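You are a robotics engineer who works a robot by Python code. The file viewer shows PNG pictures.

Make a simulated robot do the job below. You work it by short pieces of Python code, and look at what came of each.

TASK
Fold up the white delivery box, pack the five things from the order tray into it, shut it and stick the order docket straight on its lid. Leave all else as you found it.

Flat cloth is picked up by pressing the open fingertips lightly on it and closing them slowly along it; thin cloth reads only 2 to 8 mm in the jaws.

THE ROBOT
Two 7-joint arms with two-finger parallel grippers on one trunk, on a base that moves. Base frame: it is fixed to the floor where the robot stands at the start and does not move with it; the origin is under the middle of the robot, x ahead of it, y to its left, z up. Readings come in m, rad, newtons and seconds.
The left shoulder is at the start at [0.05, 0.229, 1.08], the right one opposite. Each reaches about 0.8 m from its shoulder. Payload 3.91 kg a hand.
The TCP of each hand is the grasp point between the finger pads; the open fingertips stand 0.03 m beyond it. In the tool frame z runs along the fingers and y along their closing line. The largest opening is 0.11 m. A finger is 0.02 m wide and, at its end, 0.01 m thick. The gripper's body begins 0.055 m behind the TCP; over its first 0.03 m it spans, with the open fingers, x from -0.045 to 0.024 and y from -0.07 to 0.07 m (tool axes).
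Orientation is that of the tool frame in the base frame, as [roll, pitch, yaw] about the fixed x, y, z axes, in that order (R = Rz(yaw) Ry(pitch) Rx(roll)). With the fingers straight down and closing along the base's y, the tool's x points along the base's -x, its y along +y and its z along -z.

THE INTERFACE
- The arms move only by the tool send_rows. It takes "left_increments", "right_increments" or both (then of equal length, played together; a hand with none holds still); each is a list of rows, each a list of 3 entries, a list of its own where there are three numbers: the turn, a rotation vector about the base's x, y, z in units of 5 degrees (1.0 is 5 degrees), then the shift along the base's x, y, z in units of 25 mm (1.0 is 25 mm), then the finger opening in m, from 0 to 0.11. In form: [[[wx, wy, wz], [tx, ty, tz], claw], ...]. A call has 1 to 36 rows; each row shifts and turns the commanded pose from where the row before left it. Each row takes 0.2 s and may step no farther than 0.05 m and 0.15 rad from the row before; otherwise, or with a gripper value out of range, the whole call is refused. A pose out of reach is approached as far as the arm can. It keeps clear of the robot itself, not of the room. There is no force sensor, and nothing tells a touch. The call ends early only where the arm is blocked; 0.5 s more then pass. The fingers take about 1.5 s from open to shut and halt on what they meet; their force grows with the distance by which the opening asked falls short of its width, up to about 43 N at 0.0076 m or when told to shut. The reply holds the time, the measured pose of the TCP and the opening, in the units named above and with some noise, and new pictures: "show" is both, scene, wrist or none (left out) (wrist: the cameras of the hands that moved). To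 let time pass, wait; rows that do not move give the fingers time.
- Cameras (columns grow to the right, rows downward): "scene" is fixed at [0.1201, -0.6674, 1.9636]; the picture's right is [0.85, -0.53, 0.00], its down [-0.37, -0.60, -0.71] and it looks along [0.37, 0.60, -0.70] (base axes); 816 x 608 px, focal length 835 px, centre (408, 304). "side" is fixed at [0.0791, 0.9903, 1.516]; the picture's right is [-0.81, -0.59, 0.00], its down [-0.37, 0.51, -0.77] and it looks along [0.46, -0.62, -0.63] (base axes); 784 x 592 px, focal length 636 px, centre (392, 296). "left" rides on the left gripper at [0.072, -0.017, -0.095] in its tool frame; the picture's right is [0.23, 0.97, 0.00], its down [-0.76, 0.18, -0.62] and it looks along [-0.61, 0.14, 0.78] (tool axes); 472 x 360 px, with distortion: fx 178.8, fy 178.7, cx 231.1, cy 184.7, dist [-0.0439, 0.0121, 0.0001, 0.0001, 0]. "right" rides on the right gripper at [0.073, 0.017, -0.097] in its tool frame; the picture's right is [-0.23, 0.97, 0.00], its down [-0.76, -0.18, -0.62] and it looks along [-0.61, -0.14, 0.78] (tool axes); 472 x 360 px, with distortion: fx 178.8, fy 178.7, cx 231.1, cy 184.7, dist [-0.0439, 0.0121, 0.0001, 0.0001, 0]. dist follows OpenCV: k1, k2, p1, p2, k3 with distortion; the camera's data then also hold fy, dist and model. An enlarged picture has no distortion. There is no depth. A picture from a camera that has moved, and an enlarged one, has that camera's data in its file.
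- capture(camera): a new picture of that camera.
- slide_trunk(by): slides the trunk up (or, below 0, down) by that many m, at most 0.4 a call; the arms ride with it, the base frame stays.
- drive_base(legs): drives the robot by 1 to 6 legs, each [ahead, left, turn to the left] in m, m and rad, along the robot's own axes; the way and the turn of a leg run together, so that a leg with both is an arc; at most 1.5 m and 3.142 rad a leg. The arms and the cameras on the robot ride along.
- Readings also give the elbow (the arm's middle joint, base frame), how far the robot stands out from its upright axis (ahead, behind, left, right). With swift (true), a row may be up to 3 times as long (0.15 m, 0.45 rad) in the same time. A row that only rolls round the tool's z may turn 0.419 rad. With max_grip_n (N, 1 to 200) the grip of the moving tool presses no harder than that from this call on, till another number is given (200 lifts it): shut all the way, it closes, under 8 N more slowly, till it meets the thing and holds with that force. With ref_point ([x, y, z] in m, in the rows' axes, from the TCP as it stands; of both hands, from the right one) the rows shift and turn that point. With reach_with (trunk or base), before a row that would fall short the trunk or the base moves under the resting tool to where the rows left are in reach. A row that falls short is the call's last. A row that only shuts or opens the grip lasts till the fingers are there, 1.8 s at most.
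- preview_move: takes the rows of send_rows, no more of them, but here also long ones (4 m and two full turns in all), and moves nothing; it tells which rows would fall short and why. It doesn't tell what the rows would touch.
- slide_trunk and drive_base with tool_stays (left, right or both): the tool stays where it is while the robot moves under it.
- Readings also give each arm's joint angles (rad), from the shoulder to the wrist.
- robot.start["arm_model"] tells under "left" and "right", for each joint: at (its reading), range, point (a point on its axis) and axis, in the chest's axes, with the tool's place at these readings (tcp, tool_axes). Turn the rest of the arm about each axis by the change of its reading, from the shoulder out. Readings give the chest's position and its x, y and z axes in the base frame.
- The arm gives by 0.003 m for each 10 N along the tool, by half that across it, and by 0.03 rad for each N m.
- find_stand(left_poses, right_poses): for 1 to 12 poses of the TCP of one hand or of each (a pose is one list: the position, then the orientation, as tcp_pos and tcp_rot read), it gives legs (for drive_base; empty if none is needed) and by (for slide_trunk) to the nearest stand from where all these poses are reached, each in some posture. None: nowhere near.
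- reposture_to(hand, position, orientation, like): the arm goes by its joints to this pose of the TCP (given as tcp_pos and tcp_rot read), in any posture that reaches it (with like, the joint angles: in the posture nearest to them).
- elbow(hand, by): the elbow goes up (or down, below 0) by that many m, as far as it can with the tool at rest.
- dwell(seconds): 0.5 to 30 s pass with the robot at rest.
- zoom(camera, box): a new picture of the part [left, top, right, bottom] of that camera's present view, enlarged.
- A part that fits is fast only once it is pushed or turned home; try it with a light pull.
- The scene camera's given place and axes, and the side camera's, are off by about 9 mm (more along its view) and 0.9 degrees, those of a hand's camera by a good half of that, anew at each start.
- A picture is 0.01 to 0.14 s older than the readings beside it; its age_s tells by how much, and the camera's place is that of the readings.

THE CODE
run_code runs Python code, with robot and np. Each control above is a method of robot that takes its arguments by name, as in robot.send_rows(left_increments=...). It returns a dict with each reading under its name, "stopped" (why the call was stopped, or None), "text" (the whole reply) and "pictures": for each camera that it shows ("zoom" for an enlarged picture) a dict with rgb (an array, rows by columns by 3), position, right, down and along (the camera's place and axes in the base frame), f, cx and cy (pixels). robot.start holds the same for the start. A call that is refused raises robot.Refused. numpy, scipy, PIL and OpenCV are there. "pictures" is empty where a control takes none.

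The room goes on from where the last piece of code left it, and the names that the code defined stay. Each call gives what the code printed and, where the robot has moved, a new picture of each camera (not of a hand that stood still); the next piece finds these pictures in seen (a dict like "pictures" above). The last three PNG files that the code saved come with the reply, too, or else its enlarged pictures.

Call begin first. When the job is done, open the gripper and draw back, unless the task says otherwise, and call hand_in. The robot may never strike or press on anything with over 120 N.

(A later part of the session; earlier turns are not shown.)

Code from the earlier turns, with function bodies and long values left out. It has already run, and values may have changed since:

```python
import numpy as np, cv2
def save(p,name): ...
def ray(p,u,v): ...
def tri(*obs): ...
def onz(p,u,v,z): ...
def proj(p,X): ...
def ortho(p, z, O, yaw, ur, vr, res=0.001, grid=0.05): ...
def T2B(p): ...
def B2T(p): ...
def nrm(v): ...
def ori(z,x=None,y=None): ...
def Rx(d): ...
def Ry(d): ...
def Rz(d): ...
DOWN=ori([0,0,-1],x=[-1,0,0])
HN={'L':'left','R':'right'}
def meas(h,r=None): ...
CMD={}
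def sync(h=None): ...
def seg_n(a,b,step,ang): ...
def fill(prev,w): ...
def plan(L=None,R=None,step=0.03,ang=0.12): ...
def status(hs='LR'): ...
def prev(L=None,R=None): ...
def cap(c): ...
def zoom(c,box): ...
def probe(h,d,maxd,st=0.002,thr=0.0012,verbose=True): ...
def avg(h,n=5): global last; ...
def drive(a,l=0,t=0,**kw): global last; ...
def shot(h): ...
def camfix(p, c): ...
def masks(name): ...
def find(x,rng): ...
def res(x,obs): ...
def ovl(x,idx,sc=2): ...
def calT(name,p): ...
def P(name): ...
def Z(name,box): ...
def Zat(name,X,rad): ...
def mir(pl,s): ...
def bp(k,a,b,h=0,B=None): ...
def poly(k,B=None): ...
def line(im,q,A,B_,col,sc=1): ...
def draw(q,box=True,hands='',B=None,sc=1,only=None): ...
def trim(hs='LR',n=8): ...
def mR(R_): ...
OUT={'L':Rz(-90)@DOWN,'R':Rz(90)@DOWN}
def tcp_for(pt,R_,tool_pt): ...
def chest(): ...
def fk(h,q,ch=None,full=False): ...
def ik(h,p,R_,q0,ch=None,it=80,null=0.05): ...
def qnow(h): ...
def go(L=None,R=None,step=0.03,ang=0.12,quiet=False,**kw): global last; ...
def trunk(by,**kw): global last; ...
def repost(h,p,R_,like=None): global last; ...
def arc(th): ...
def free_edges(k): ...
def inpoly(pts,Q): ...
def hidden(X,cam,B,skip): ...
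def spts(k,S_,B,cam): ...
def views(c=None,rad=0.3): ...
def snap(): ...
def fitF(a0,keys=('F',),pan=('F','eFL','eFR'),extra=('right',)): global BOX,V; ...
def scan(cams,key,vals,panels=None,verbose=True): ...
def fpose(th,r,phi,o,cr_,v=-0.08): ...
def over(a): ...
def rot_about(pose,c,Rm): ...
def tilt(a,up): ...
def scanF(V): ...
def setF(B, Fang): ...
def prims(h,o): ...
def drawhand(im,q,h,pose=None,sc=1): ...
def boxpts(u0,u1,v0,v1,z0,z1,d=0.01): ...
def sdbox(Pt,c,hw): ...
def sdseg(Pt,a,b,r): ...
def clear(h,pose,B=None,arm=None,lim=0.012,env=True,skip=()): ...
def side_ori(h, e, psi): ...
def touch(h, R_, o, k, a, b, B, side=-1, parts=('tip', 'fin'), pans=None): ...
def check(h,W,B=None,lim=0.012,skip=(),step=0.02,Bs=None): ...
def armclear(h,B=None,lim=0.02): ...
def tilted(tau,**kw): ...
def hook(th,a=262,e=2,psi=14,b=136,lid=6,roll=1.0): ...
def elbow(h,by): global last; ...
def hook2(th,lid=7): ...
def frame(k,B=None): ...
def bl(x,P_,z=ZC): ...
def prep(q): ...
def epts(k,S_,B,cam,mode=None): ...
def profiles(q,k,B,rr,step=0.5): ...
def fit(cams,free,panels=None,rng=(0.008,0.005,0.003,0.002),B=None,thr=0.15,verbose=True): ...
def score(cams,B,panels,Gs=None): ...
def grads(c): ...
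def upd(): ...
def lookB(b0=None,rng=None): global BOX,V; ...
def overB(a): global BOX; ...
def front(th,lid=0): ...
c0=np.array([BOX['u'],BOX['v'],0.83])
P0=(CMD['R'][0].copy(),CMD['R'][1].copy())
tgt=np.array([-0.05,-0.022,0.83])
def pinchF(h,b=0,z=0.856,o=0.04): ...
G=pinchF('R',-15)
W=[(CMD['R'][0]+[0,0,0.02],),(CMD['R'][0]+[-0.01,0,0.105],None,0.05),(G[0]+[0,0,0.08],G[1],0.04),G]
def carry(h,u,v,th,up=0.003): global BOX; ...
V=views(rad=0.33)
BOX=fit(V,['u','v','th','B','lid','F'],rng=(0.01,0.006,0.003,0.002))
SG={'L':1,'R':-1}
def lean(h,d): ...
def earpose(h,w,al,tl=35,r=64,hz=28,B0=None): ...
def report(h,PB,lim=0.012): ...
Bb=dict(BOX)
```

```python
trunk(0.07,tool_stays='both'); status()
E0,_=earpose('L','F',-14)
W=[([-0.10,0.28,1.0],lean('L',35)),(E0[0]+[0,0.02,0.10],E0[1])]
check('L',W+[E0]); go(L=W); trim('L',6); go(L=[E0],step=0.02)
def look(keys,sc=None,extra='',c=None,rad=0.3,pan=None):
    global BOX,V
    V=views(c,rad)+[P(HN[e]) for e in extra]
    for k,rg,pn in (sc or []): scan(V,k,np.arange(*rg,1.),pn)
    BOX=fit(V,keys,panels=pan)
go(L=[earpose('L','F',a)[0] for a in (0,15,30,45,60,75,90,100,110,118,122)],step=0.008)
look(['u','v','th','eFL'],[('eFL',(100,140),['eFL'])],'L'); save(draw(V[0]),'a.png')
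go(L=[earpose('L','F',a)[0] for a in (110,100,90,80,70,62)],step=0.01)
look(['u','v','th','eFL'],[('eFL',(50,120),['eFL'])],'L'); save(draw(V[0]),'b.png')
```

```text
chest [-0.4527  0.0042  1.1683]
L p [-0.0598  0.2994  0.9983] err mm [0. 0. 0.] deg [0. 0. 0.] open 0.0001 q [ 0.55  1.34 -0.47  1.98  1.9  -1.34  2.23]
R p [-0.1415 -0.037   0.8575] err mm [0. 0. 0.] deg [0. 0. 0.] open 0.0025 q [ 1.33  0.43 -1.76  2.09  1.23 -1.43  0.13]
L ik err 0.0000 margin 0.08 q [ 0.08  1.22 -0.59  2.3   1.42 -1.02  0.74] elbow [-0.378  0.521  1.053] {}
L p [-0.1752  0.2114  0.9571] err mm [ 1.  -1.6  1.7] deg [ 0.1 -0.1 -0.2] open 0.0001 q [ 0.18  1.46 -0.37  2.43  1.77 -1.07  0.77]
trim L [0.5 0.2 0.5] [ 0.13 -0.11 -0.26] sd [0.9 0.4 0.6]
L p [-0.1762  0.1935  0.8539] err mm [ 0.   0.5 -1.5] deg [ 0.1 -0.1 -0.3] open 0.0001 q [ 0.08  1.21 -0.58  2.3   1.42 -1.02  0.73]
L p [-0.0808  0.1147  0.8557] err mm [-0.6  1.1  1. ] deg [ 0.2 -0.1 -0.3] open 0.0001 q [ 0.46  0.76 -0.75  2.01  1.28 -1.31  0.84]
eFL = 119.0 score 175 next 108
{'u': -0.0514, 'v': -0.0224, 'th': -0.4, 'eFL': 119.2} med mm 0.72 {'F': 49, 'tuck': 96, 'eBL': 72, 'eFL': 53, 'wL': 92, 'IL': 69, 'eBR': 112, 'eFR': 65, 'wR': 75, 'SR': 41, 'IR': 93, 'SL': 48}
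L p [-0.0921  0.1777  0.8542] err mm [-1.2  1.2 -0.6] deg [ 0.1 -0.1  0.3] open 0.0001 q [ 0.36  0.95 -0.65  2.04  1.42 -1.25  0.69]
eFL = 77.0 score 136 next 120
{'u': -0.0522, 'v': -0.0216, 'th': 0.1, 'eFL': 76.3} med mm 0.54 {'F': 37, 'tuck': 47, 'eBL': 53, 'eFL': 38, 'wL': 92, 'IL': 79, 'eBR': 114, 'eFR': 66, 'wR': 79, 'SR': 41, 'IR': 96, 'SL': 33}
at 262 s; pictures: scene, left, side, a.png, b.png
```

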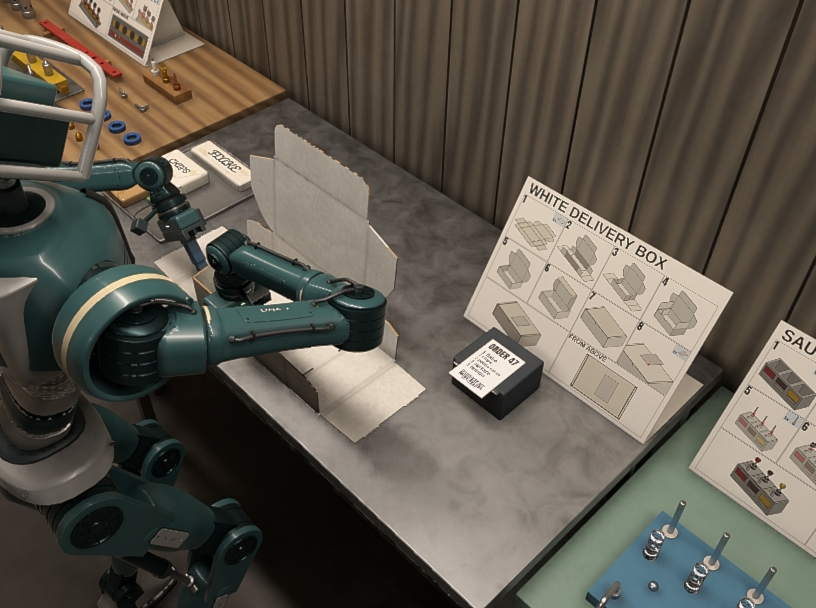

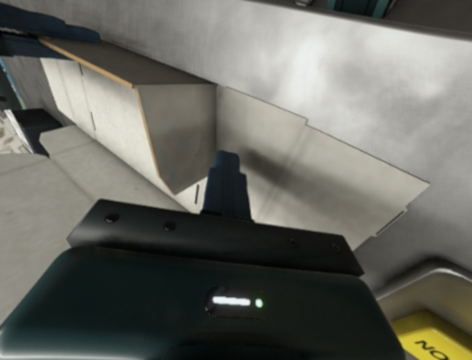

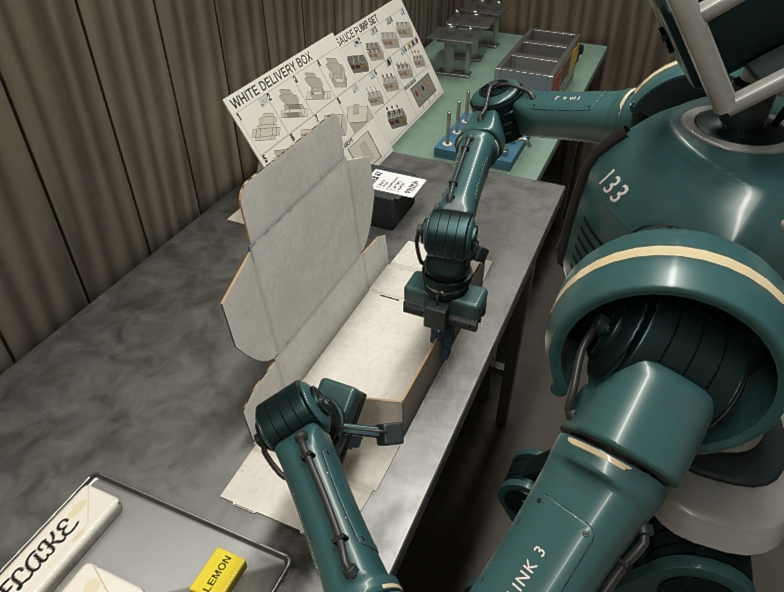

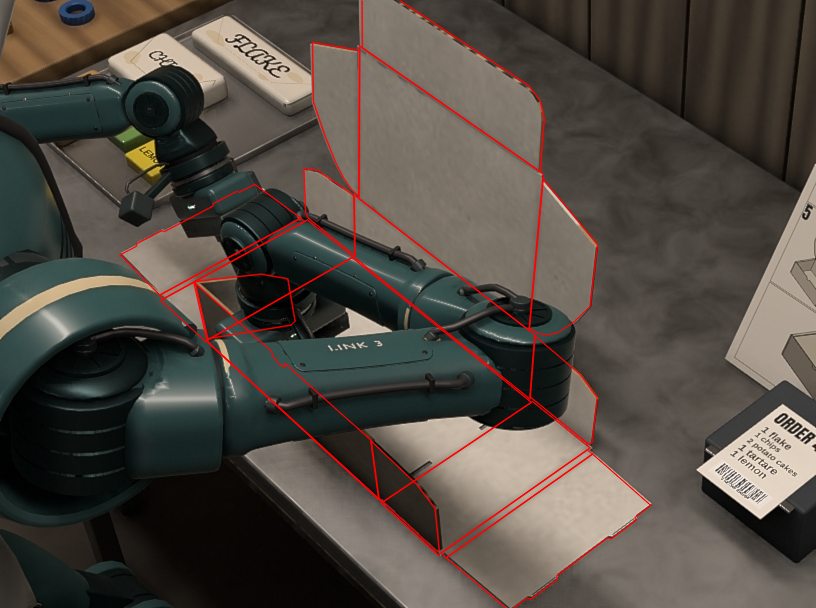

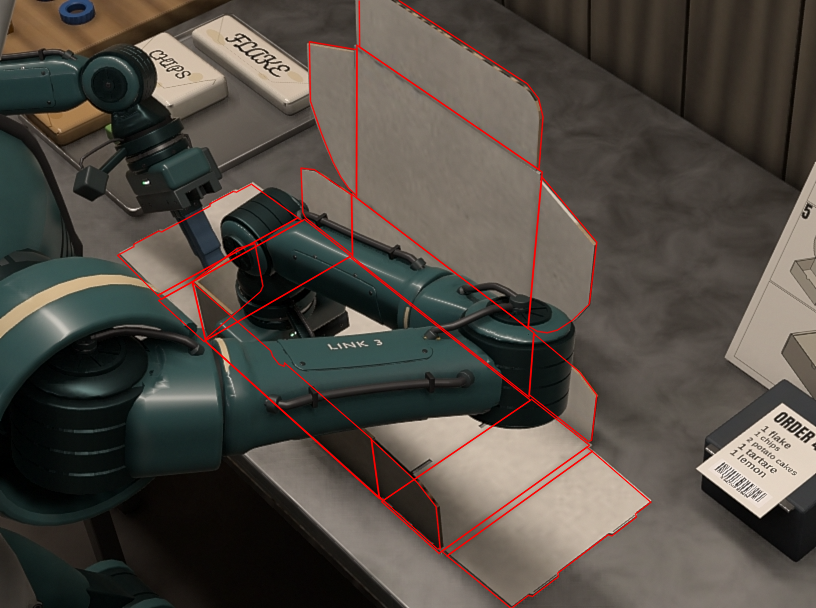

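```python
look(['u','v','th','eFL','B','lid','F'],None,'L')
def overear(h,w,a,start=70,tl=35,back=68,B0=None):
    k='e'+w+h
    go(**{h:[earpose(h,w,t,tl,B0=B0)[0] for t in np.r_[np.arange(start,a-3,12),a]]},step=0.008)
    V=views()+[P(HN[h])]; keep=BOX[k]; scan(V,k,np.arange(105,150,1.),[k]); 
    go(**{h:[earpose(h,w,t,tl,B0=B0)[0] for t in np.r_[np.arange(a-10,back,-12),back]]},step=0.01,quiet=True)
    look(['u','v','th',k,'B','lid','F'],[(k,(60,115),[k])],h)
overear('L','F',134)
save(draw(V[2],sc=2),'a.png'); save(draw(V[1]),'b.png')
```

```text
{'u': -0.0513, 'v': -0.0214, 'th': -0.0, 'eFL': 77.2, 'B': 83.8, 'lid': -0.4, 'F': 91.2} med mm 0.28 {'F': 44, 'tuck': 100, 'eBL': 55, 'eFL': 39, 'wL': 92, 'IL': 96, 'eBR': 114, 'eFR': 63, 'wR': 80, 'SR': 41, 'IR': 95, 'SL': 31}
L p [-0.0864  0.1024  0.8546] err mm [-0.1  0.9  0.6] deg [ 0.2 -0.1 -0.2] open 0.0001 q [ 0.46  0.73 -0.77  2.04  1.24 -1.31  0.88]
eFL = 135.0 score 198 next 117
eFL = 86.0 score 161 next 115
{'u': -0.0509, 'v': -0.021, 'th': 0.1, 'eFL': 86.0, 'B': 84.4, 'lid': -0.8, 'F': 90.9} med mm 0.27 {'F': 65, 'tuck': 100, 'eBL': 57, 'wL': 92, 'IL': 97, 'eBR': 114, 'eFR': 64, 'wR': 81, 'SR': 41, 'IR': 96, 'eFL': 50, 'SL': 35}
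at 268 s; pictures: scene, left, side, a.png, b.png
```

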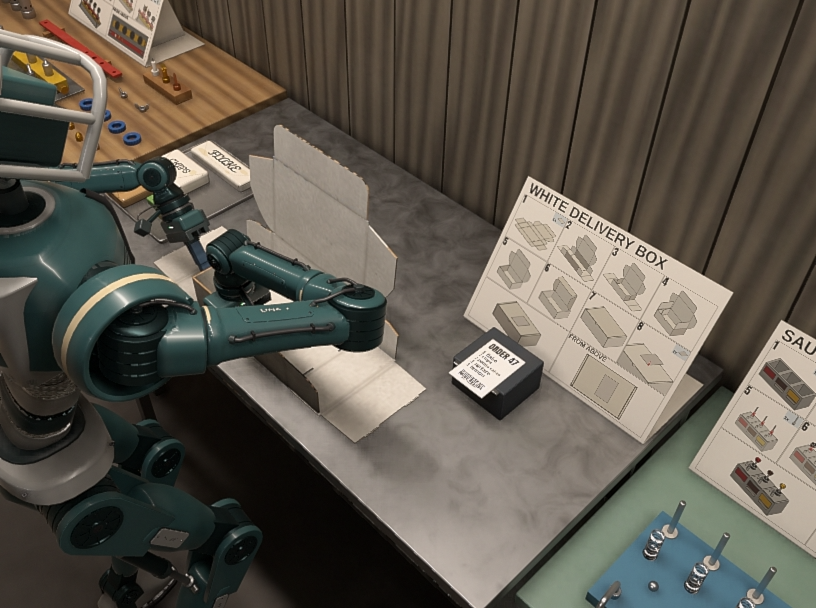

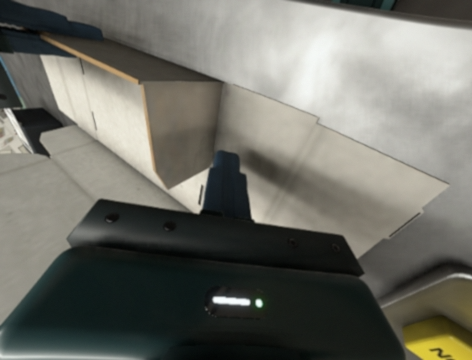

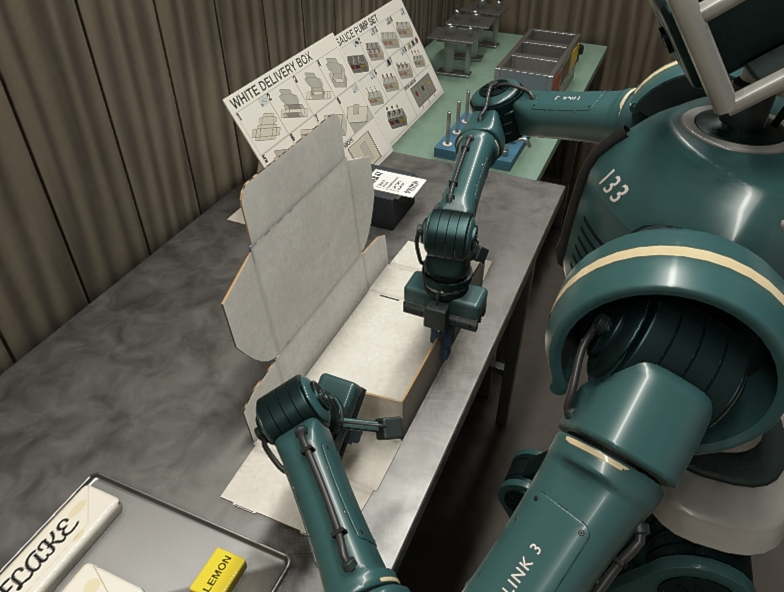

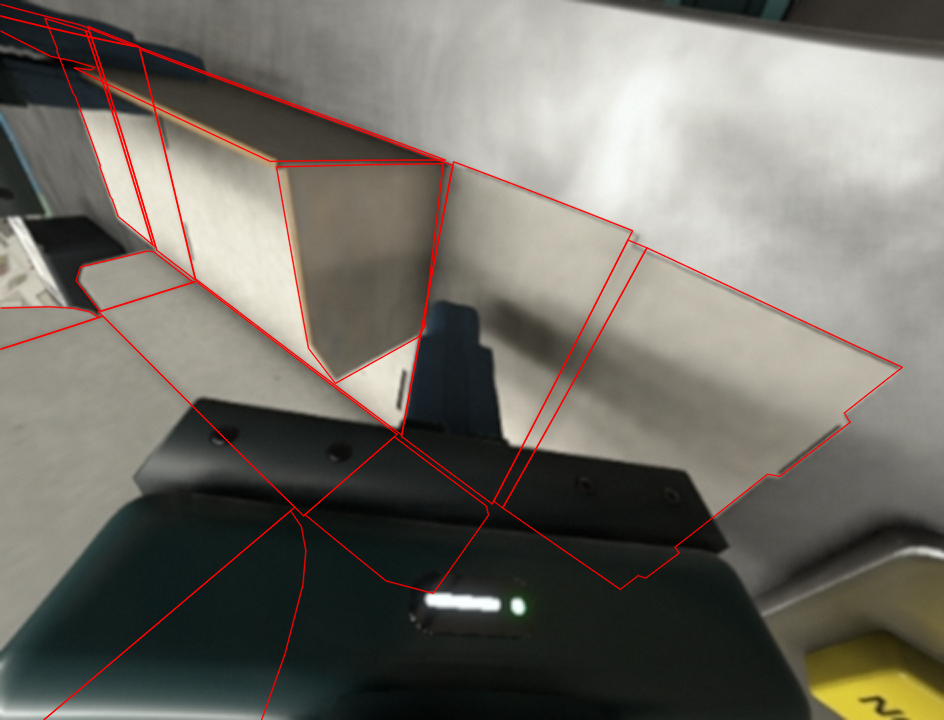

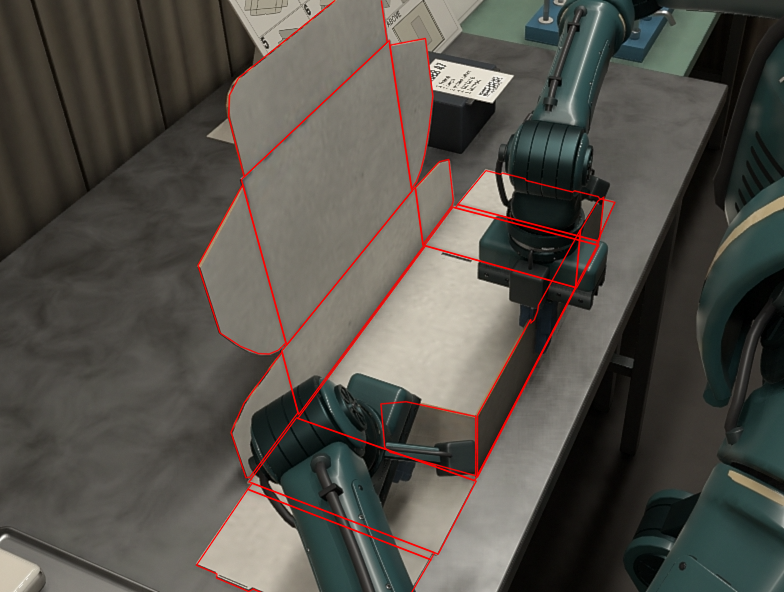

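```python
def earpose(h,w,al,tl=35,r=64,hz=None,B0=None):
    k='e'+w+h; B=dict(B0 or BOX); B[k]=al
    hz=hz or (17 if w=='B' else 24)
    d=np.interp(al,[15,60],[12,0]) if w=='B' else 0
    R_=Rz(B['th'])@Ry(d)@lean(h,tl)
    return touch(h,R_,0.0,k,(1 if w=='B' else -1)*(91.5+hz),SG[h]*(140.5+r),B),B
Bb=dict(BOX); Bb['B']=90
E0,_=earpose('L','B',-20,42,B0=Bb)
W=[(CMD['L'][0]+[0,0.07,0.03],lean('L',42)),([-0.03,0.275,0.875],E0[1]),(E0[0]+[0,0.08,0.025],),E0]
check('L',W); report('L',[earpose('L','B',a,42,B0=Bb) for a in (0,30,60,90,110,134)])
```

```text
L ik err 0.0000 margin 0.33 q [ 0.87  0.5  -0.75  0.97  1.6  -1.55  0.29] elbow [-0.181  0.371  1.001] {'table:tip': 11.0}
[0.058 0.203 0.841] e0.000 m0.46 [-0.21  0.39  0.99] {'eBL:tip': 0.0, 'eBL:fin': 3.9, 'table:tip': 11.0}
[0.023 0.201 0.842] e0.000 m0.55 [-0.24  0.42  0.98] {'eBL:tip': 0.1, 'eBL:fin': 9.6, 'SL:tip': 8.9, 'table:tip': 11.6}
[-0.008  0.183  0.842] e0.000 m0.71 [-0.28  0.44  0.97] {'eBL:tip': 0.0, 'SL:tip': 10.2}
[-0.024  0.149  0.842] e0.000 m0.75 [-0.28  0.43  0.97] {'eBL:tip': 0.0, 'SL:tip': 10.0}
[-0.024  0.128  0.842] e0.000 m0.76 [-0.27  0.42  0.96] {'base:tip': 10.0, 'eBL:tip': 0.0, 'SL:tip': 11.7}
[-0.015  0.105  0.842] e0.000 m0.76 [-0.26  0.41  0.96] {'base:tip': 10.2, 'eBL:tip': 0.1, 'eBL:fin': 9.9, 'wL:bump': 8.7}
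at 268 s; pictures: none, as the robot has not moved
```

```python
go(L=W,step=0.02)
go(L=[earpose('L','B',a,42,B0=Bb)[0] for a in (-5,5,15,30,45,60)],step=0.007)
look(['u','v','th','eBL','B','lid'],[('B',(78,115),['wL','wR','tuck','eBR']),('eBL',(20,80),['eBL'])],'L'); save(draw(V[1]),'b.png')
```

```text
L p [0.086  0.1917 0.8411] err mm [ 1.  -0.5 -0.3] deg [-0.1  0.1 -0.2] open 0.0001 q [ 0.87  0.5  -0.75  0.96  1.6  -1.56  0.28]
L p [-0.0089  0.1848  0.8414] err mm [-0.5  2.2 -0.5] deg [ 0.1 -0.2  0.2] open 0.0001 q [ 0.51  0.78 -0.65  1.66  1.55 -1.29  0.44]
B = 91.0 score 1028 next 424
eBL = 57.0 score 165 next 51
{'u': -0.0513, 'v': -0.0201, 'th': 0.9, 'eBL': 56.0, 'B': 90.6, 'lid': -0.5} med mm 0.46 {'F': 38, 'tuck': 115, 'eBL': 62, 'wL': 83, 'IL': 64, 'eBR': 110, 'eFR': 61, 'wR': 79, 'SR': 42, 'IR': 95, 'eFL': 67, 'SL': 19}
at 276 s; pictures: scene, left, side, b.png
```

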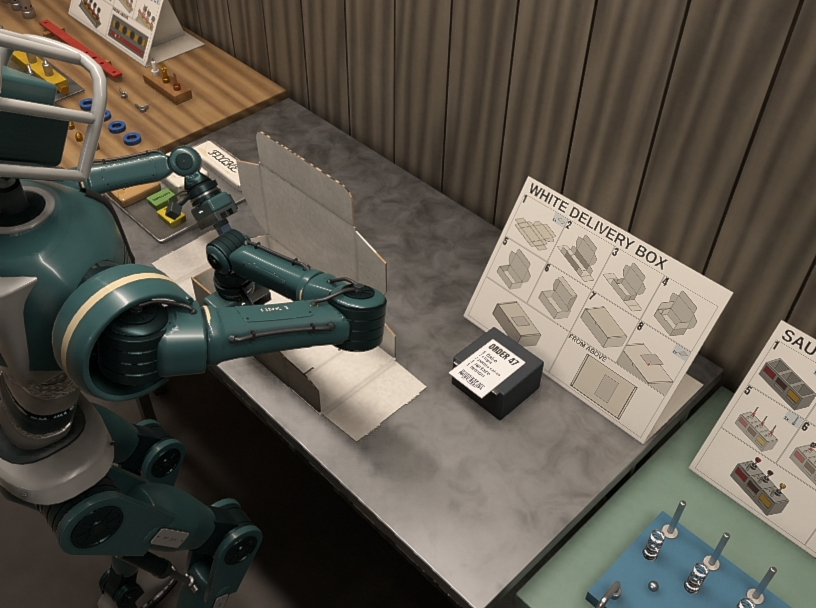

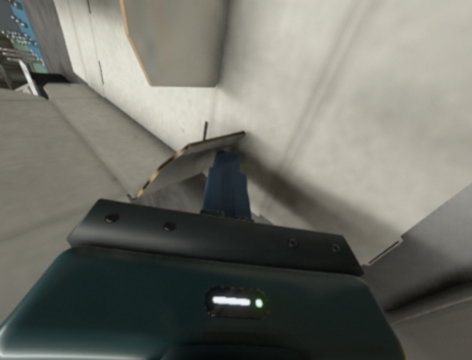

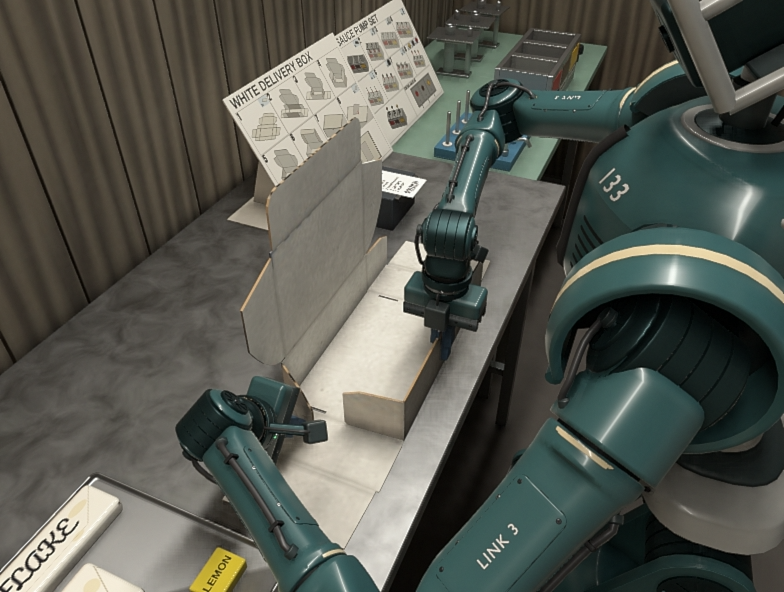

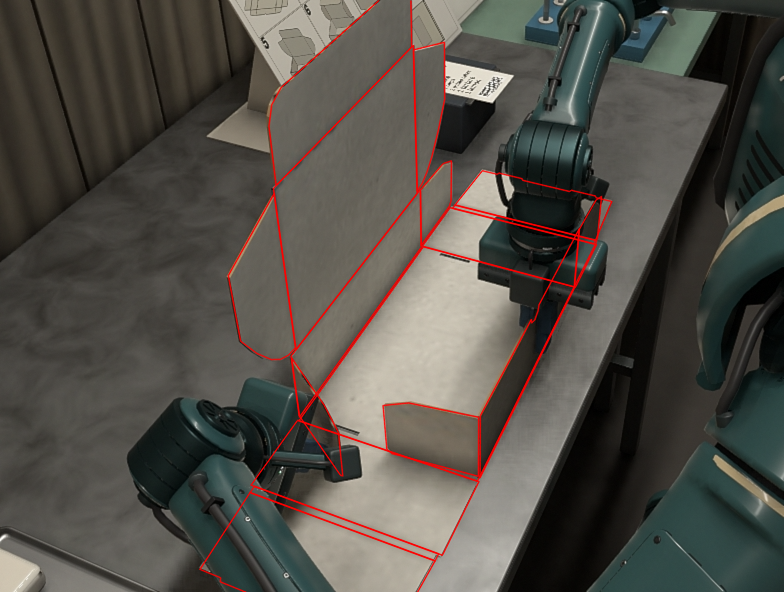

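```python
Bb=dict(BOX); Bb['B']=90
overear('L','B',134,start=70,tl=44,B0=Bb)
save(draw(V[2],sc=2),'a.png'); save(draw(V[1]),'b.png')
```

```text
L p [-0.0188  0.108   0.8413] err mm [-1.3  1.2  0.1] deg [0.  0.2 0.1] open 0.0001 q [ 0.51  0.65 -0.72  1.72  1.43 -1.23  0.6 ]
eBL = 130.0 score 104 next 85
eBL = 94.0 score 101 next 101
{'u': -0.0516, 'v': -0.0218, 'th': -0.1, 'eBL': 102.1, 'B': 88.2, 'lid': -0.2, 'F': 91.4} med mm 0.47 {'F': 40, 'tuck': 108, 'eBL': 17, 'wL': 90, 'IL': 72, 'eBR': 113, 'eFR': 65, 'wR': 85, 'SR': 41, 'IR': 93, 'eFL': 70, 'SL': 17}
at 282 s; pictures: scene, left, side, a.png, b.png
```

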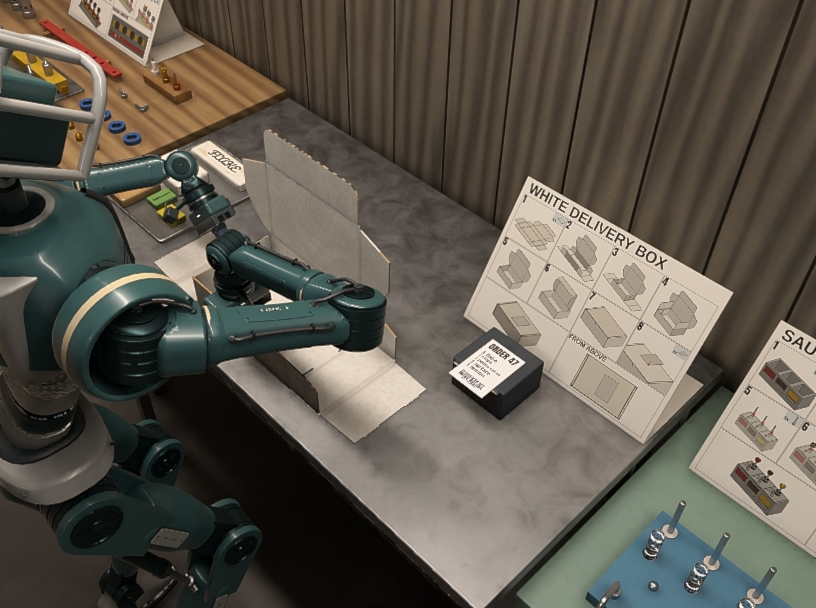

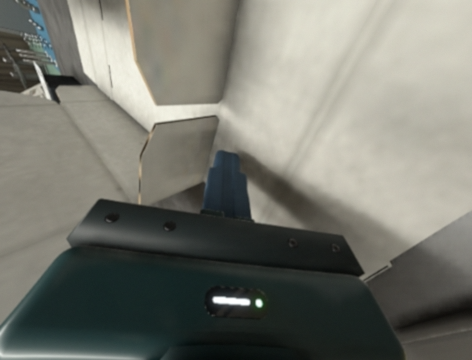

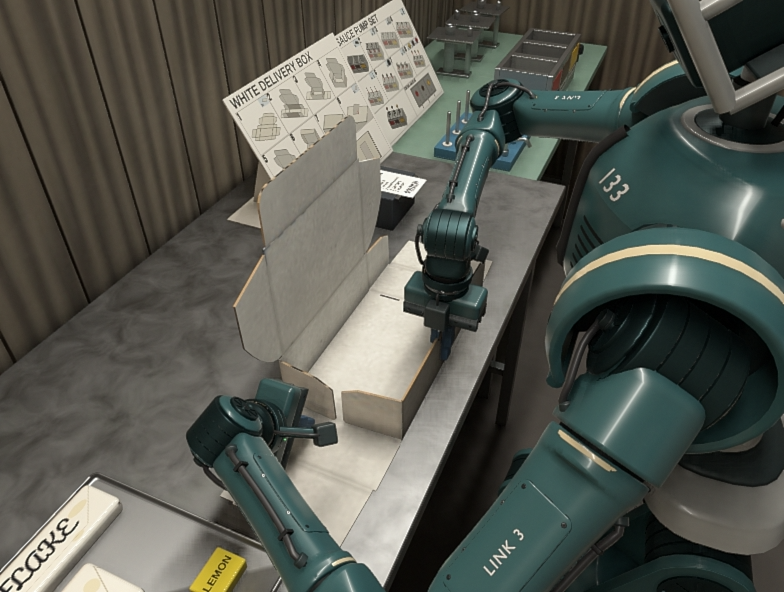

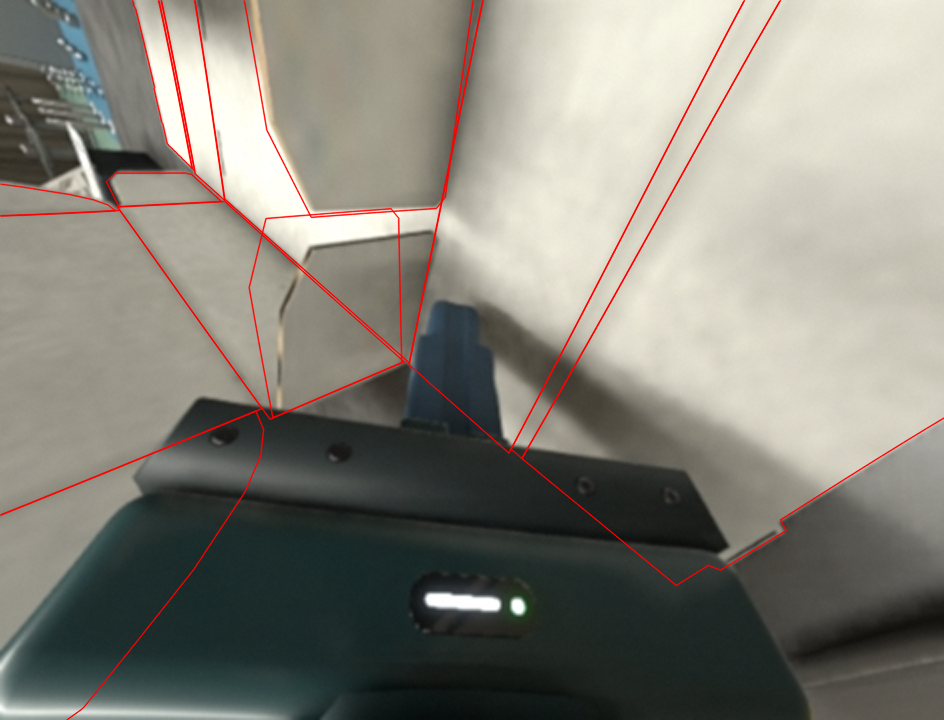

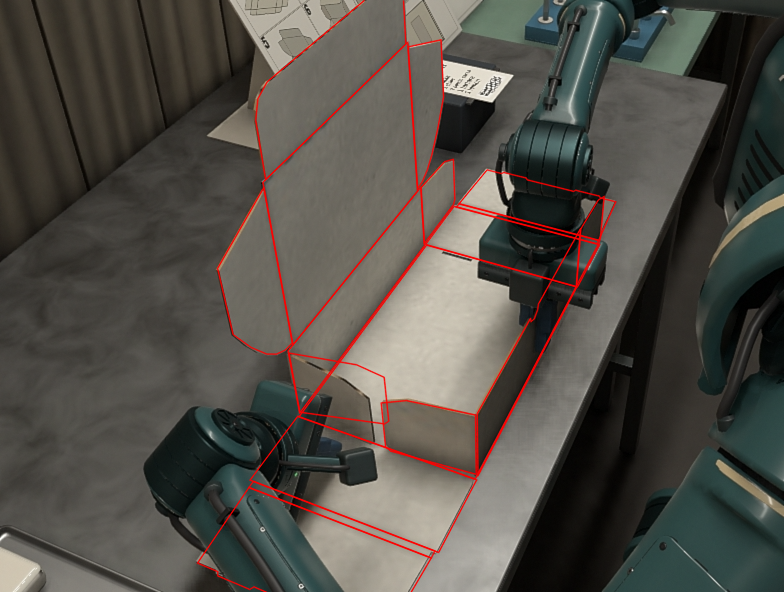

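```python
BOX['eBL']=83; BOX=fit(V,['eBL','eFL','B','lid'],rng=(0.004,0.003,0.002))
q=Zat('side',bp('base',0,144,40),0.09); save(draw(q),'a.png')
```

```text
{'eBL': 82.4, 'eFL': 87.5, 'B': 88.1, 'lid': -0.1} med mm 0.50 {'F': 39, 'tuck': 108, 'eFL': 74, 'wL': 90, 'IL': 71, 'eBR': 113, 'eFR': 65, 'wR': 85, 'SR': 41, 'IR': 92, 'eBL': 45, 'SL': 17}
at 282 s; pictures: a.png
```

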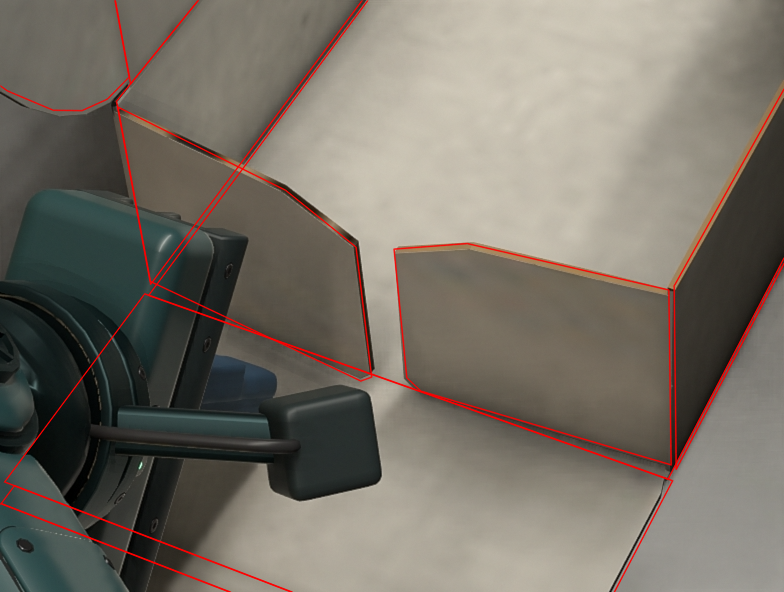

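```python
Bb=dict(BOX); Bb['B']=89
print(clear('L',*earpose('L','B',141,46,B0=Bb)))
go(L=[earpose('L','B',t,46,B0=Bb)[0] for t in (80,95,110,122,132,141)],step=0.008)
go(L=[earpose('L','B',t,46,B0=Bb)[0] for t in (130,115,100,85,70)],step=0.01,quiet=True)
go(L=[(CMD['L'][0]+[-0.01,0.07,0.06],)],quiet=True)
BOX['eBL']=86; V=views()+[P('left'),Zat('side',bp('base',0,144,40),0.09)]; BOX=fit(V,['u','v','th','eBL','eFL','B','lid','F'],rng=(0.005,0.003,0.002)); save(draw(V[-1]),'a.png')
```

```text
{'base:tip': 10.3, 'eBL:tip': 0.0, 'eBL:fin': 9.0, 'wL:bump': 4.5}
L p [-0.0093  0.0995  0.8405] err mm [ 0.8  1.5 -0.8] deg [ 0.1 -0.1  0.1] open 0.0001 q [ 0.52  0.61 -0.71  1.67  1.45 -1.23  0.56]
{'u': -0.051, 'v': -0.0215, 'th': -0.1, 'eBL': 92.3, 'eFL': 86.4, 'B': 87.7, 'lid': -0.8, 'F': 90.9} med mm 0.31 {'F': 56, 'tuck': 107, 'wL': 109, 'IL': 97, 'eBR': 113, 'eFR': 65, 'wR': 97, 'SR': 42, 'IR': 100, 'eBL': 101, 'eFL': 121, 'SL': 54}
at 288 s; pictures: scene, left, side, a.png
```

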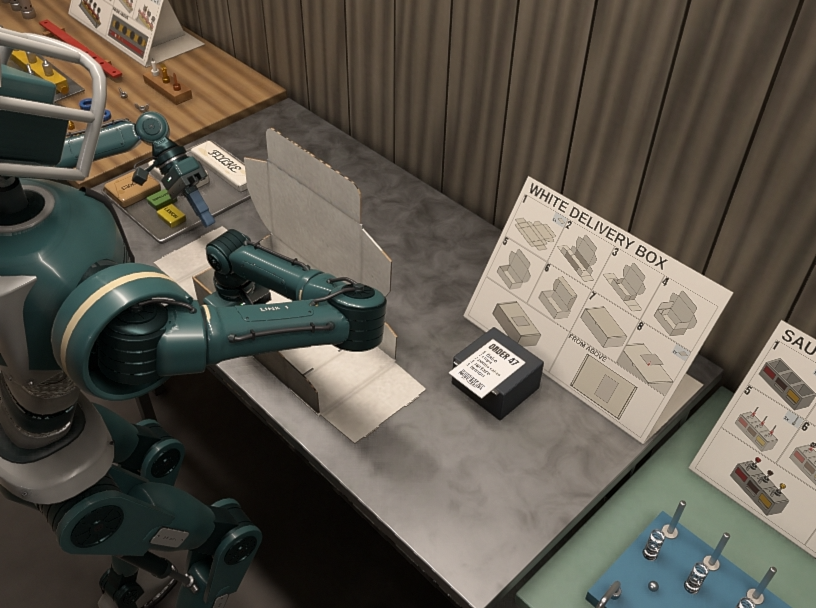

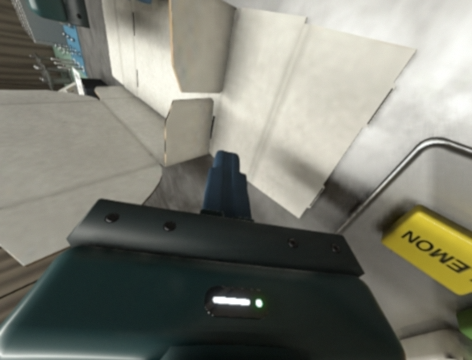

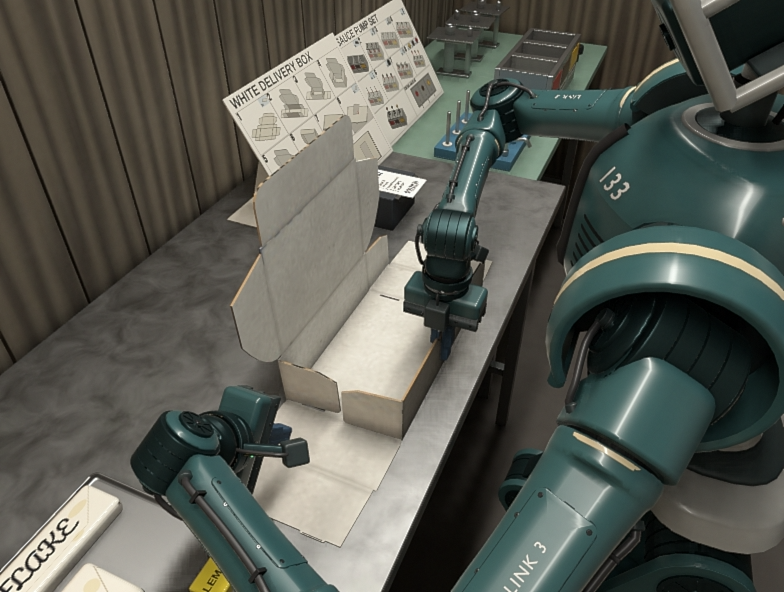

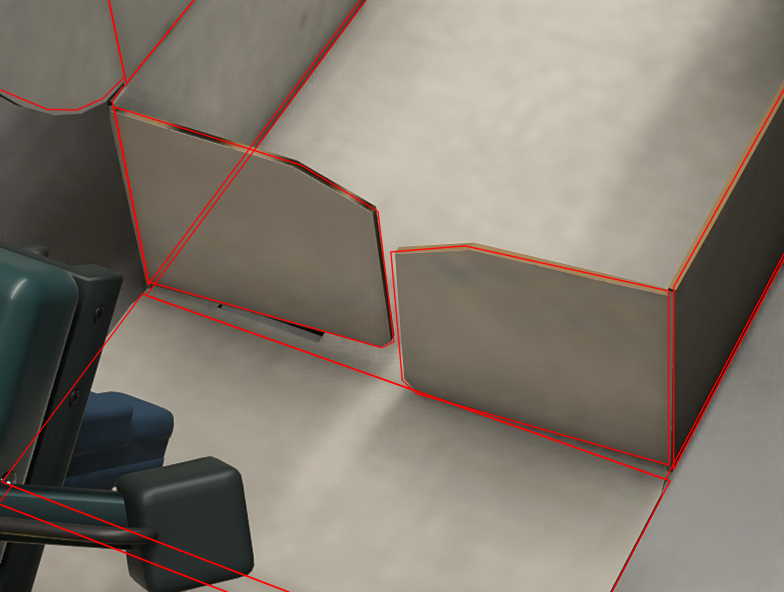

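```python
go(R=[(None,None,0.04)])
go(R=[(CMD['R'][0]+[0,0,0.09],),([-0.13,-0.20,0.98],Rz(45)@DOWN,0.02),([-0.16,-0.28,0.98],lean('R',35),0.0)])
look(['u','v','th','B','lid','F'],None,'')
G=pinchF('L',15)
W=[([-0.10,0.24,0.98],Rz(-45)@lean('L',15),0.04),(G[0]+[0,0,0.08],G[1],0.04),G]
check('L',W); go(L=W[:2]); trim('LR',6); go(L=[G],step=0.015); go(L=[(None,None,0.0)])
look(['u','v','th','B','lid','F'],None,'')
report('R',[earpose('R','F',a) for a in (-14,0,60,134)])
Bb=dict(BOX); Bb['B']=89; Bb['eFR']=87
report('R',[earpose('R','B',a,np.interp(a,[20,90],[36,46]),B0=Bb) for a in (-20,0,30,60,90,138)],lim=0.02)
```

```text
R p [-0.143  -0.0372  0.8574] err mm [-1.5 -0.2 -0.1] deg [-0.1 -0.1 -0. ] open 0.0398 q [ 1.33  0.43 -1.77  2.08  1.23 -1.42  0.13]
R p [-0.1595 -0.2801  0.9793] err mm [ 0.5 -0.1 -0.7] deg [-0.3  0.  -0.3] open 0.0001 q [ 1.33  1.7  -1.48  2.27  2.05 -1.13  0.43]
{'u': -0.0505, 'v': -0.0216, 'th': -0.0, 'B': 87.9, 'lid': -1.0, 'F': 90.4} med mm 0.28 {'F': 100, 'tuck': 108, 'eBL': 49, 'eFL': 56, 'wL': 92, 'IL': 69, 'eBR': 77, 'eFR': 59, 'wR': 86, 'SR': 40, 'IR': 72, 'SL': 27}
L ik err 0.0000 margin 0.13 q [ 1.16  0.26 -1.61  1.95  1.15 -1.59  0.12] elbow [-0.125  0.294  1.049] {}
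L p [-0.1432 -0.0056  0.9371] err mm [-0.7  1.   1.1] deg [0.2 0.  0.2] open 0.0397 q [ 1.25  0.24 -1.43  2.02  1.32 -1.76  0.17]
trim L [-0.5  1.5  0.1] [-0.03  0.17  0.25] sd [0.9 0.8 0.4]
trim R [-0.3 -0.5 -1.1] [-0.24  0.02 -0.2 ] sd [0.7 0.9 0.7]
L p [-0.1418 -0.0079  0.8527] err mm [ 0.6 -1.3 -3.3] deg [-0.1  0.2 -0.1] open 0.0397 q [ 1.15  0.25 -1.6   1.94  1.15 -1.59  0.11]
L p [-0.1414 -0.0066  0.8548] err mm [ 1.  -0.  -1.2] deg [ 0.3 -0.1 -0.3] open 0.0026 q [ 1.15  0.25 -1.6   1.94  1.14 -1.6   0.11]
{'u': -0.0496, 'v': -0.0216, 'th': -0.2, 'B': 87.9, 'lid': -1.0, 'F': 90.4} med mm 0.27 {'F': 39, 'tuck': 106, 'eBL': 13, 'wL': 92, 'SL': 27, 'IL': 53, 'eBR': 78, 'eFR': 51, 'wR': 88, 'SR': 29, 'IR': 54, 'eFL': 4}
[-0.176 -0.235  0.851] e0.000 m0.28 [-0.36 -0.53  1.15] {'eFR:tip': 2.0, 'eFR:fin': 0.0}
[-0.155 -0.242  0.851] e0.000 m0.35 [-0.35 -0.53  1.14] {'eFR:tip': 0.8, 'eFR:fin': 0.0}
[-0.093 -0.222  0.851] e0.000 m0.52 [-0.3  -0.51  1.13] {'eFR:tip': 0.1, 'eFR:fin': 10.3}
[-0.085 -0.145  0.851] e0.000 m0.49 [-0.25 -0.49  1.11] {'eFR:tip': 0.0, 'eFR:fin': 7.4}
[ 0.087 -0.233  0.843] e0.000 m0.67 [-0.16 -0.4   1.08] {'eBR:tip': 2.7, 'eBR:fin': 0.1, 'eBR:mnt': 16.4, 'table:tip': 11.1}
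[ 0.06  -0.243  0.843] e0.000 m0.72 [-0.18 -0.43  1.09] {'eBR:tip': 0.0, 'eBR:fin': 3.6, 'SR:tip': 12.7, 'spR:tip': 18.7, 'printer:body': 16.3, 'table:tip': 11.6}
[ 0.025 -0.242  0.844] e0.000 m0.75 [-0.22 -0.46  1.09] {'eBR:tip': 0.0, 'eBR:fin': 8.7, 'SR:tip': 9.6, 'spR:tip': 17.3, 'table:tip': 12.6}
[-0.007 -0.225  0.843] e0.000 m0.77 [-0.25 -0.49  1.09] {'eBR:tip': 0.1, 'eBR:fin': 13.1, 'SR:tip': 10.8, 'table:tip': 13.8}
[-0.022 -0.192  0.842] e0.000 m0.74 [-0.25 -0.48  1.09] {'base:tip': 16.1, 'eBR:tip': 0.1, 'eBR:fin': 17.8, 'eFR:tip': 19.6, 'SR:tip': 10.6, 'table:tip': 13.5}
[-0.012 -0.145  0.841] e0.000 m0.81 [-0.23 -0.46  1.08] {'base:tip': 10.4, 'B:bump': 19.7, 'eBR:tip': 0.1, 'eBR:fin': 10.9, 'eBR:bump': 18.9, 'wR:bump': 7.9, 'table:tip': 13.4}
at 303 s; pictures: scene, right, left, side, 410_zoom.png, 420_zoom.png, 421_zoom.png
```

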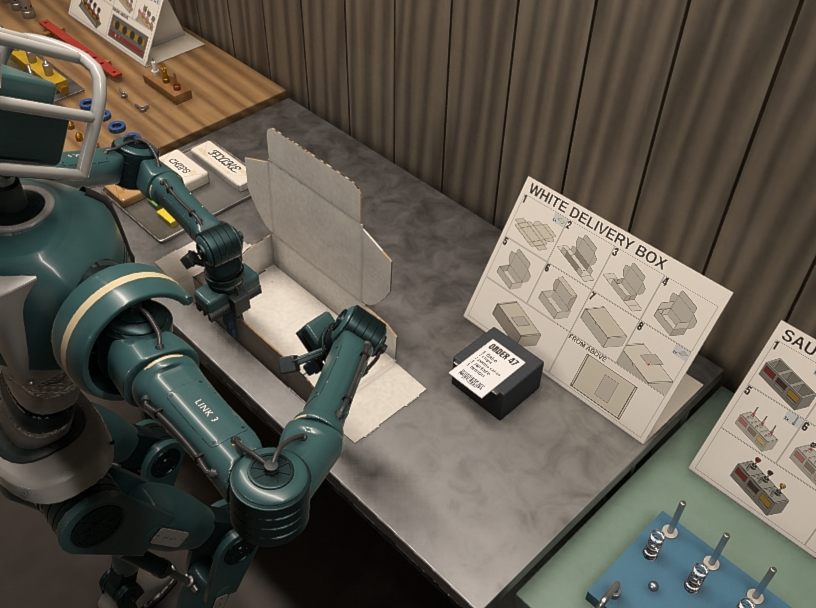

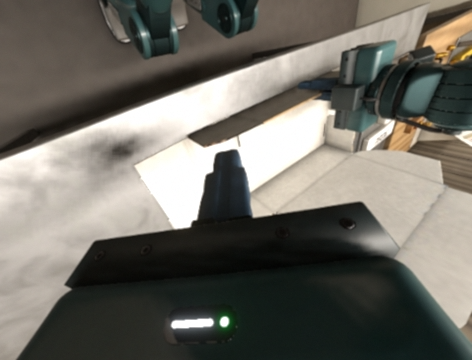

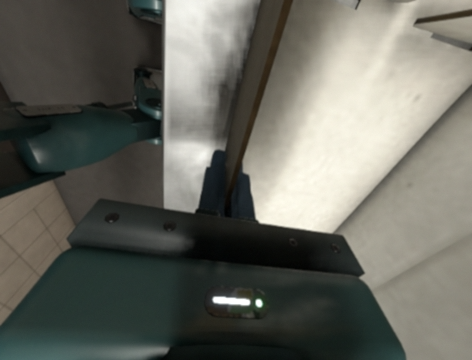

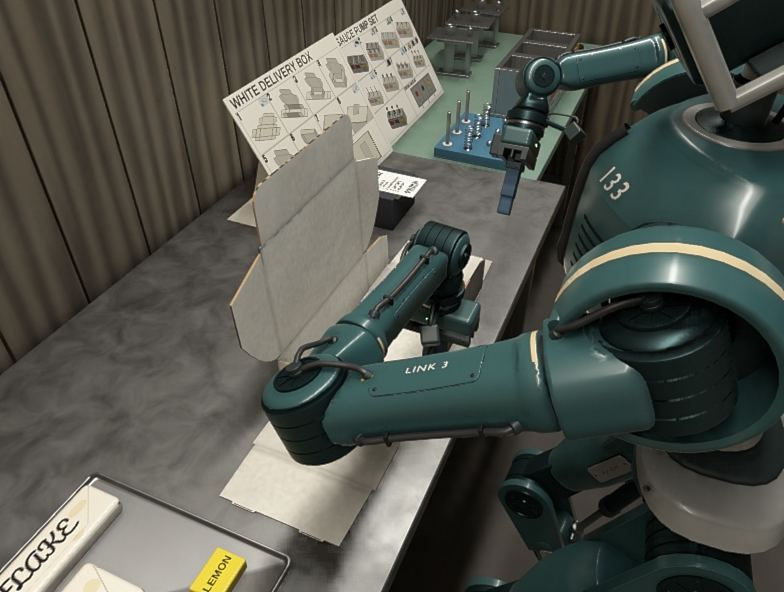

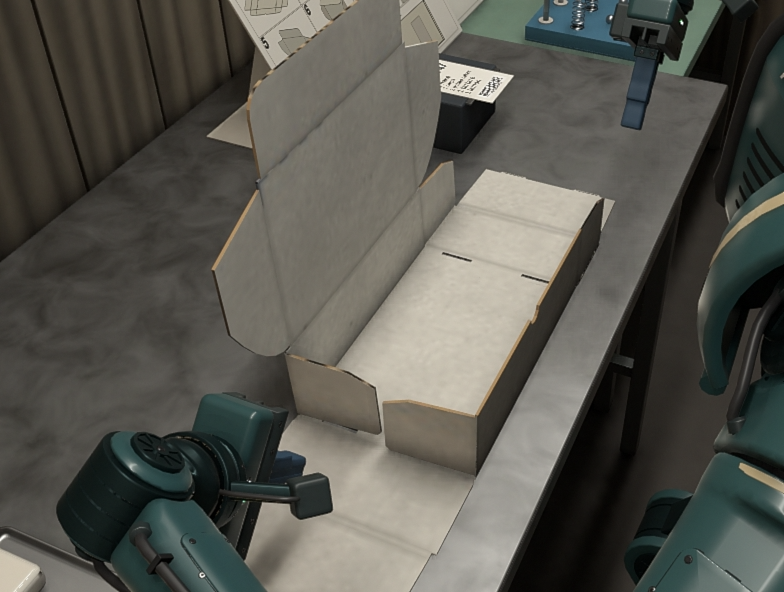

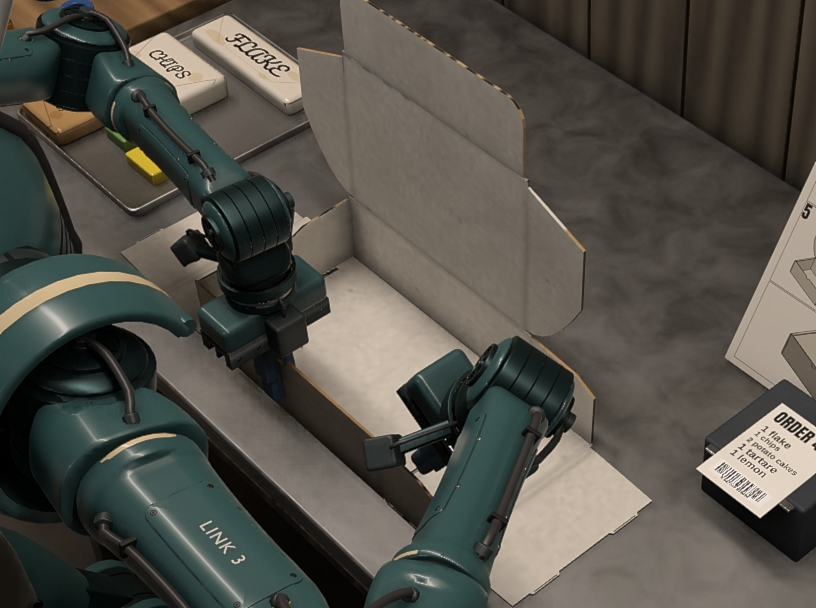

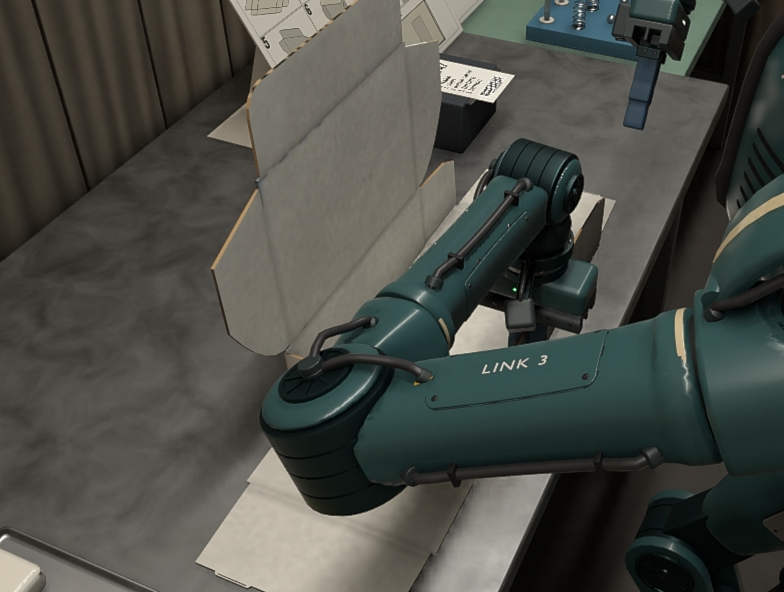

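```python
E0,_=earpose('R','F',-14)
W=[(E0[0]+[0,-0.02,0.09],E0[1]),E0]; check('R',W); go(R=W,step=0.02)
go(R=[earpose('R','F',a)[0] for a in (0,15,30,45,60)],step=0.008,quiet=True)
overear('R','F',135,start=75)
Bb=dict(BOX); Bb['B']=89
E0,_=earpose('R','B',-20,36,B0=Bb)
W=[(CMD['R'][0]+[0,-0.05,0.04],),([0.0,-0.295,0.895],E0[1]),([E0[0][0],-0.285,0.895],),(E0[0]+[0,-0.012,0.02],),E0]
check('R',W,lim=0.02); save(draw(V[2],sc=2),'a.png')
```

```text
R ik err 0.0000 margin 0.18 q [ 1.1   1.5  -1.73  2.23  1.73 -0.72  0.47] elbow [-0.364 -0.532  1.148] {}
R p [-0.1769 -0.2354  0.8498] err mm [-0.9 -0.1 -1.6] deg [ 0.1 -0.2  0. ] open 0.0001 q [ 1.06  1.5  -1.7   2.23  1.72 -0.71  0.46]
R p [-0.086  -0.1444  0.8504] err mm [-0.5 -0.5 -0.4] deg [-0.1  0.1  0.1] open 0.0001 q [ 1.25  1.07 -1.76  2.03  1.65 -0.74  0.79]
eFR = 135.0 score 248 next 71
eFR = 88.0 score 160 next 101
{'u': -0.0496, 'v': -0.0228, 'th': -0.3, 'eFR': 88.2, 'B': 88.3, 'lid': -1.3, 'F': 89.9} med mm 0.48 {'F': 63, 'tuck': 109, 'eBL': 38, 'wL': 104, 'IL': 61, 'eBR': 78, 'eFR': 60, 'wR': 88, 'SR': 38, 'IR': 82, 'eFL': 34, 'SL': 24}
R ik err 0.0000 margin 0.52 q [ 1.26  0.69 -1.61  0.95  2.19 -1.3   0.15] elbow [-0.16  -0.406  1.092] {'eBR:tip': 14.0, 'table:tip': 11.1}
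at 314 s; pictures: scene, right, side, a.png
```

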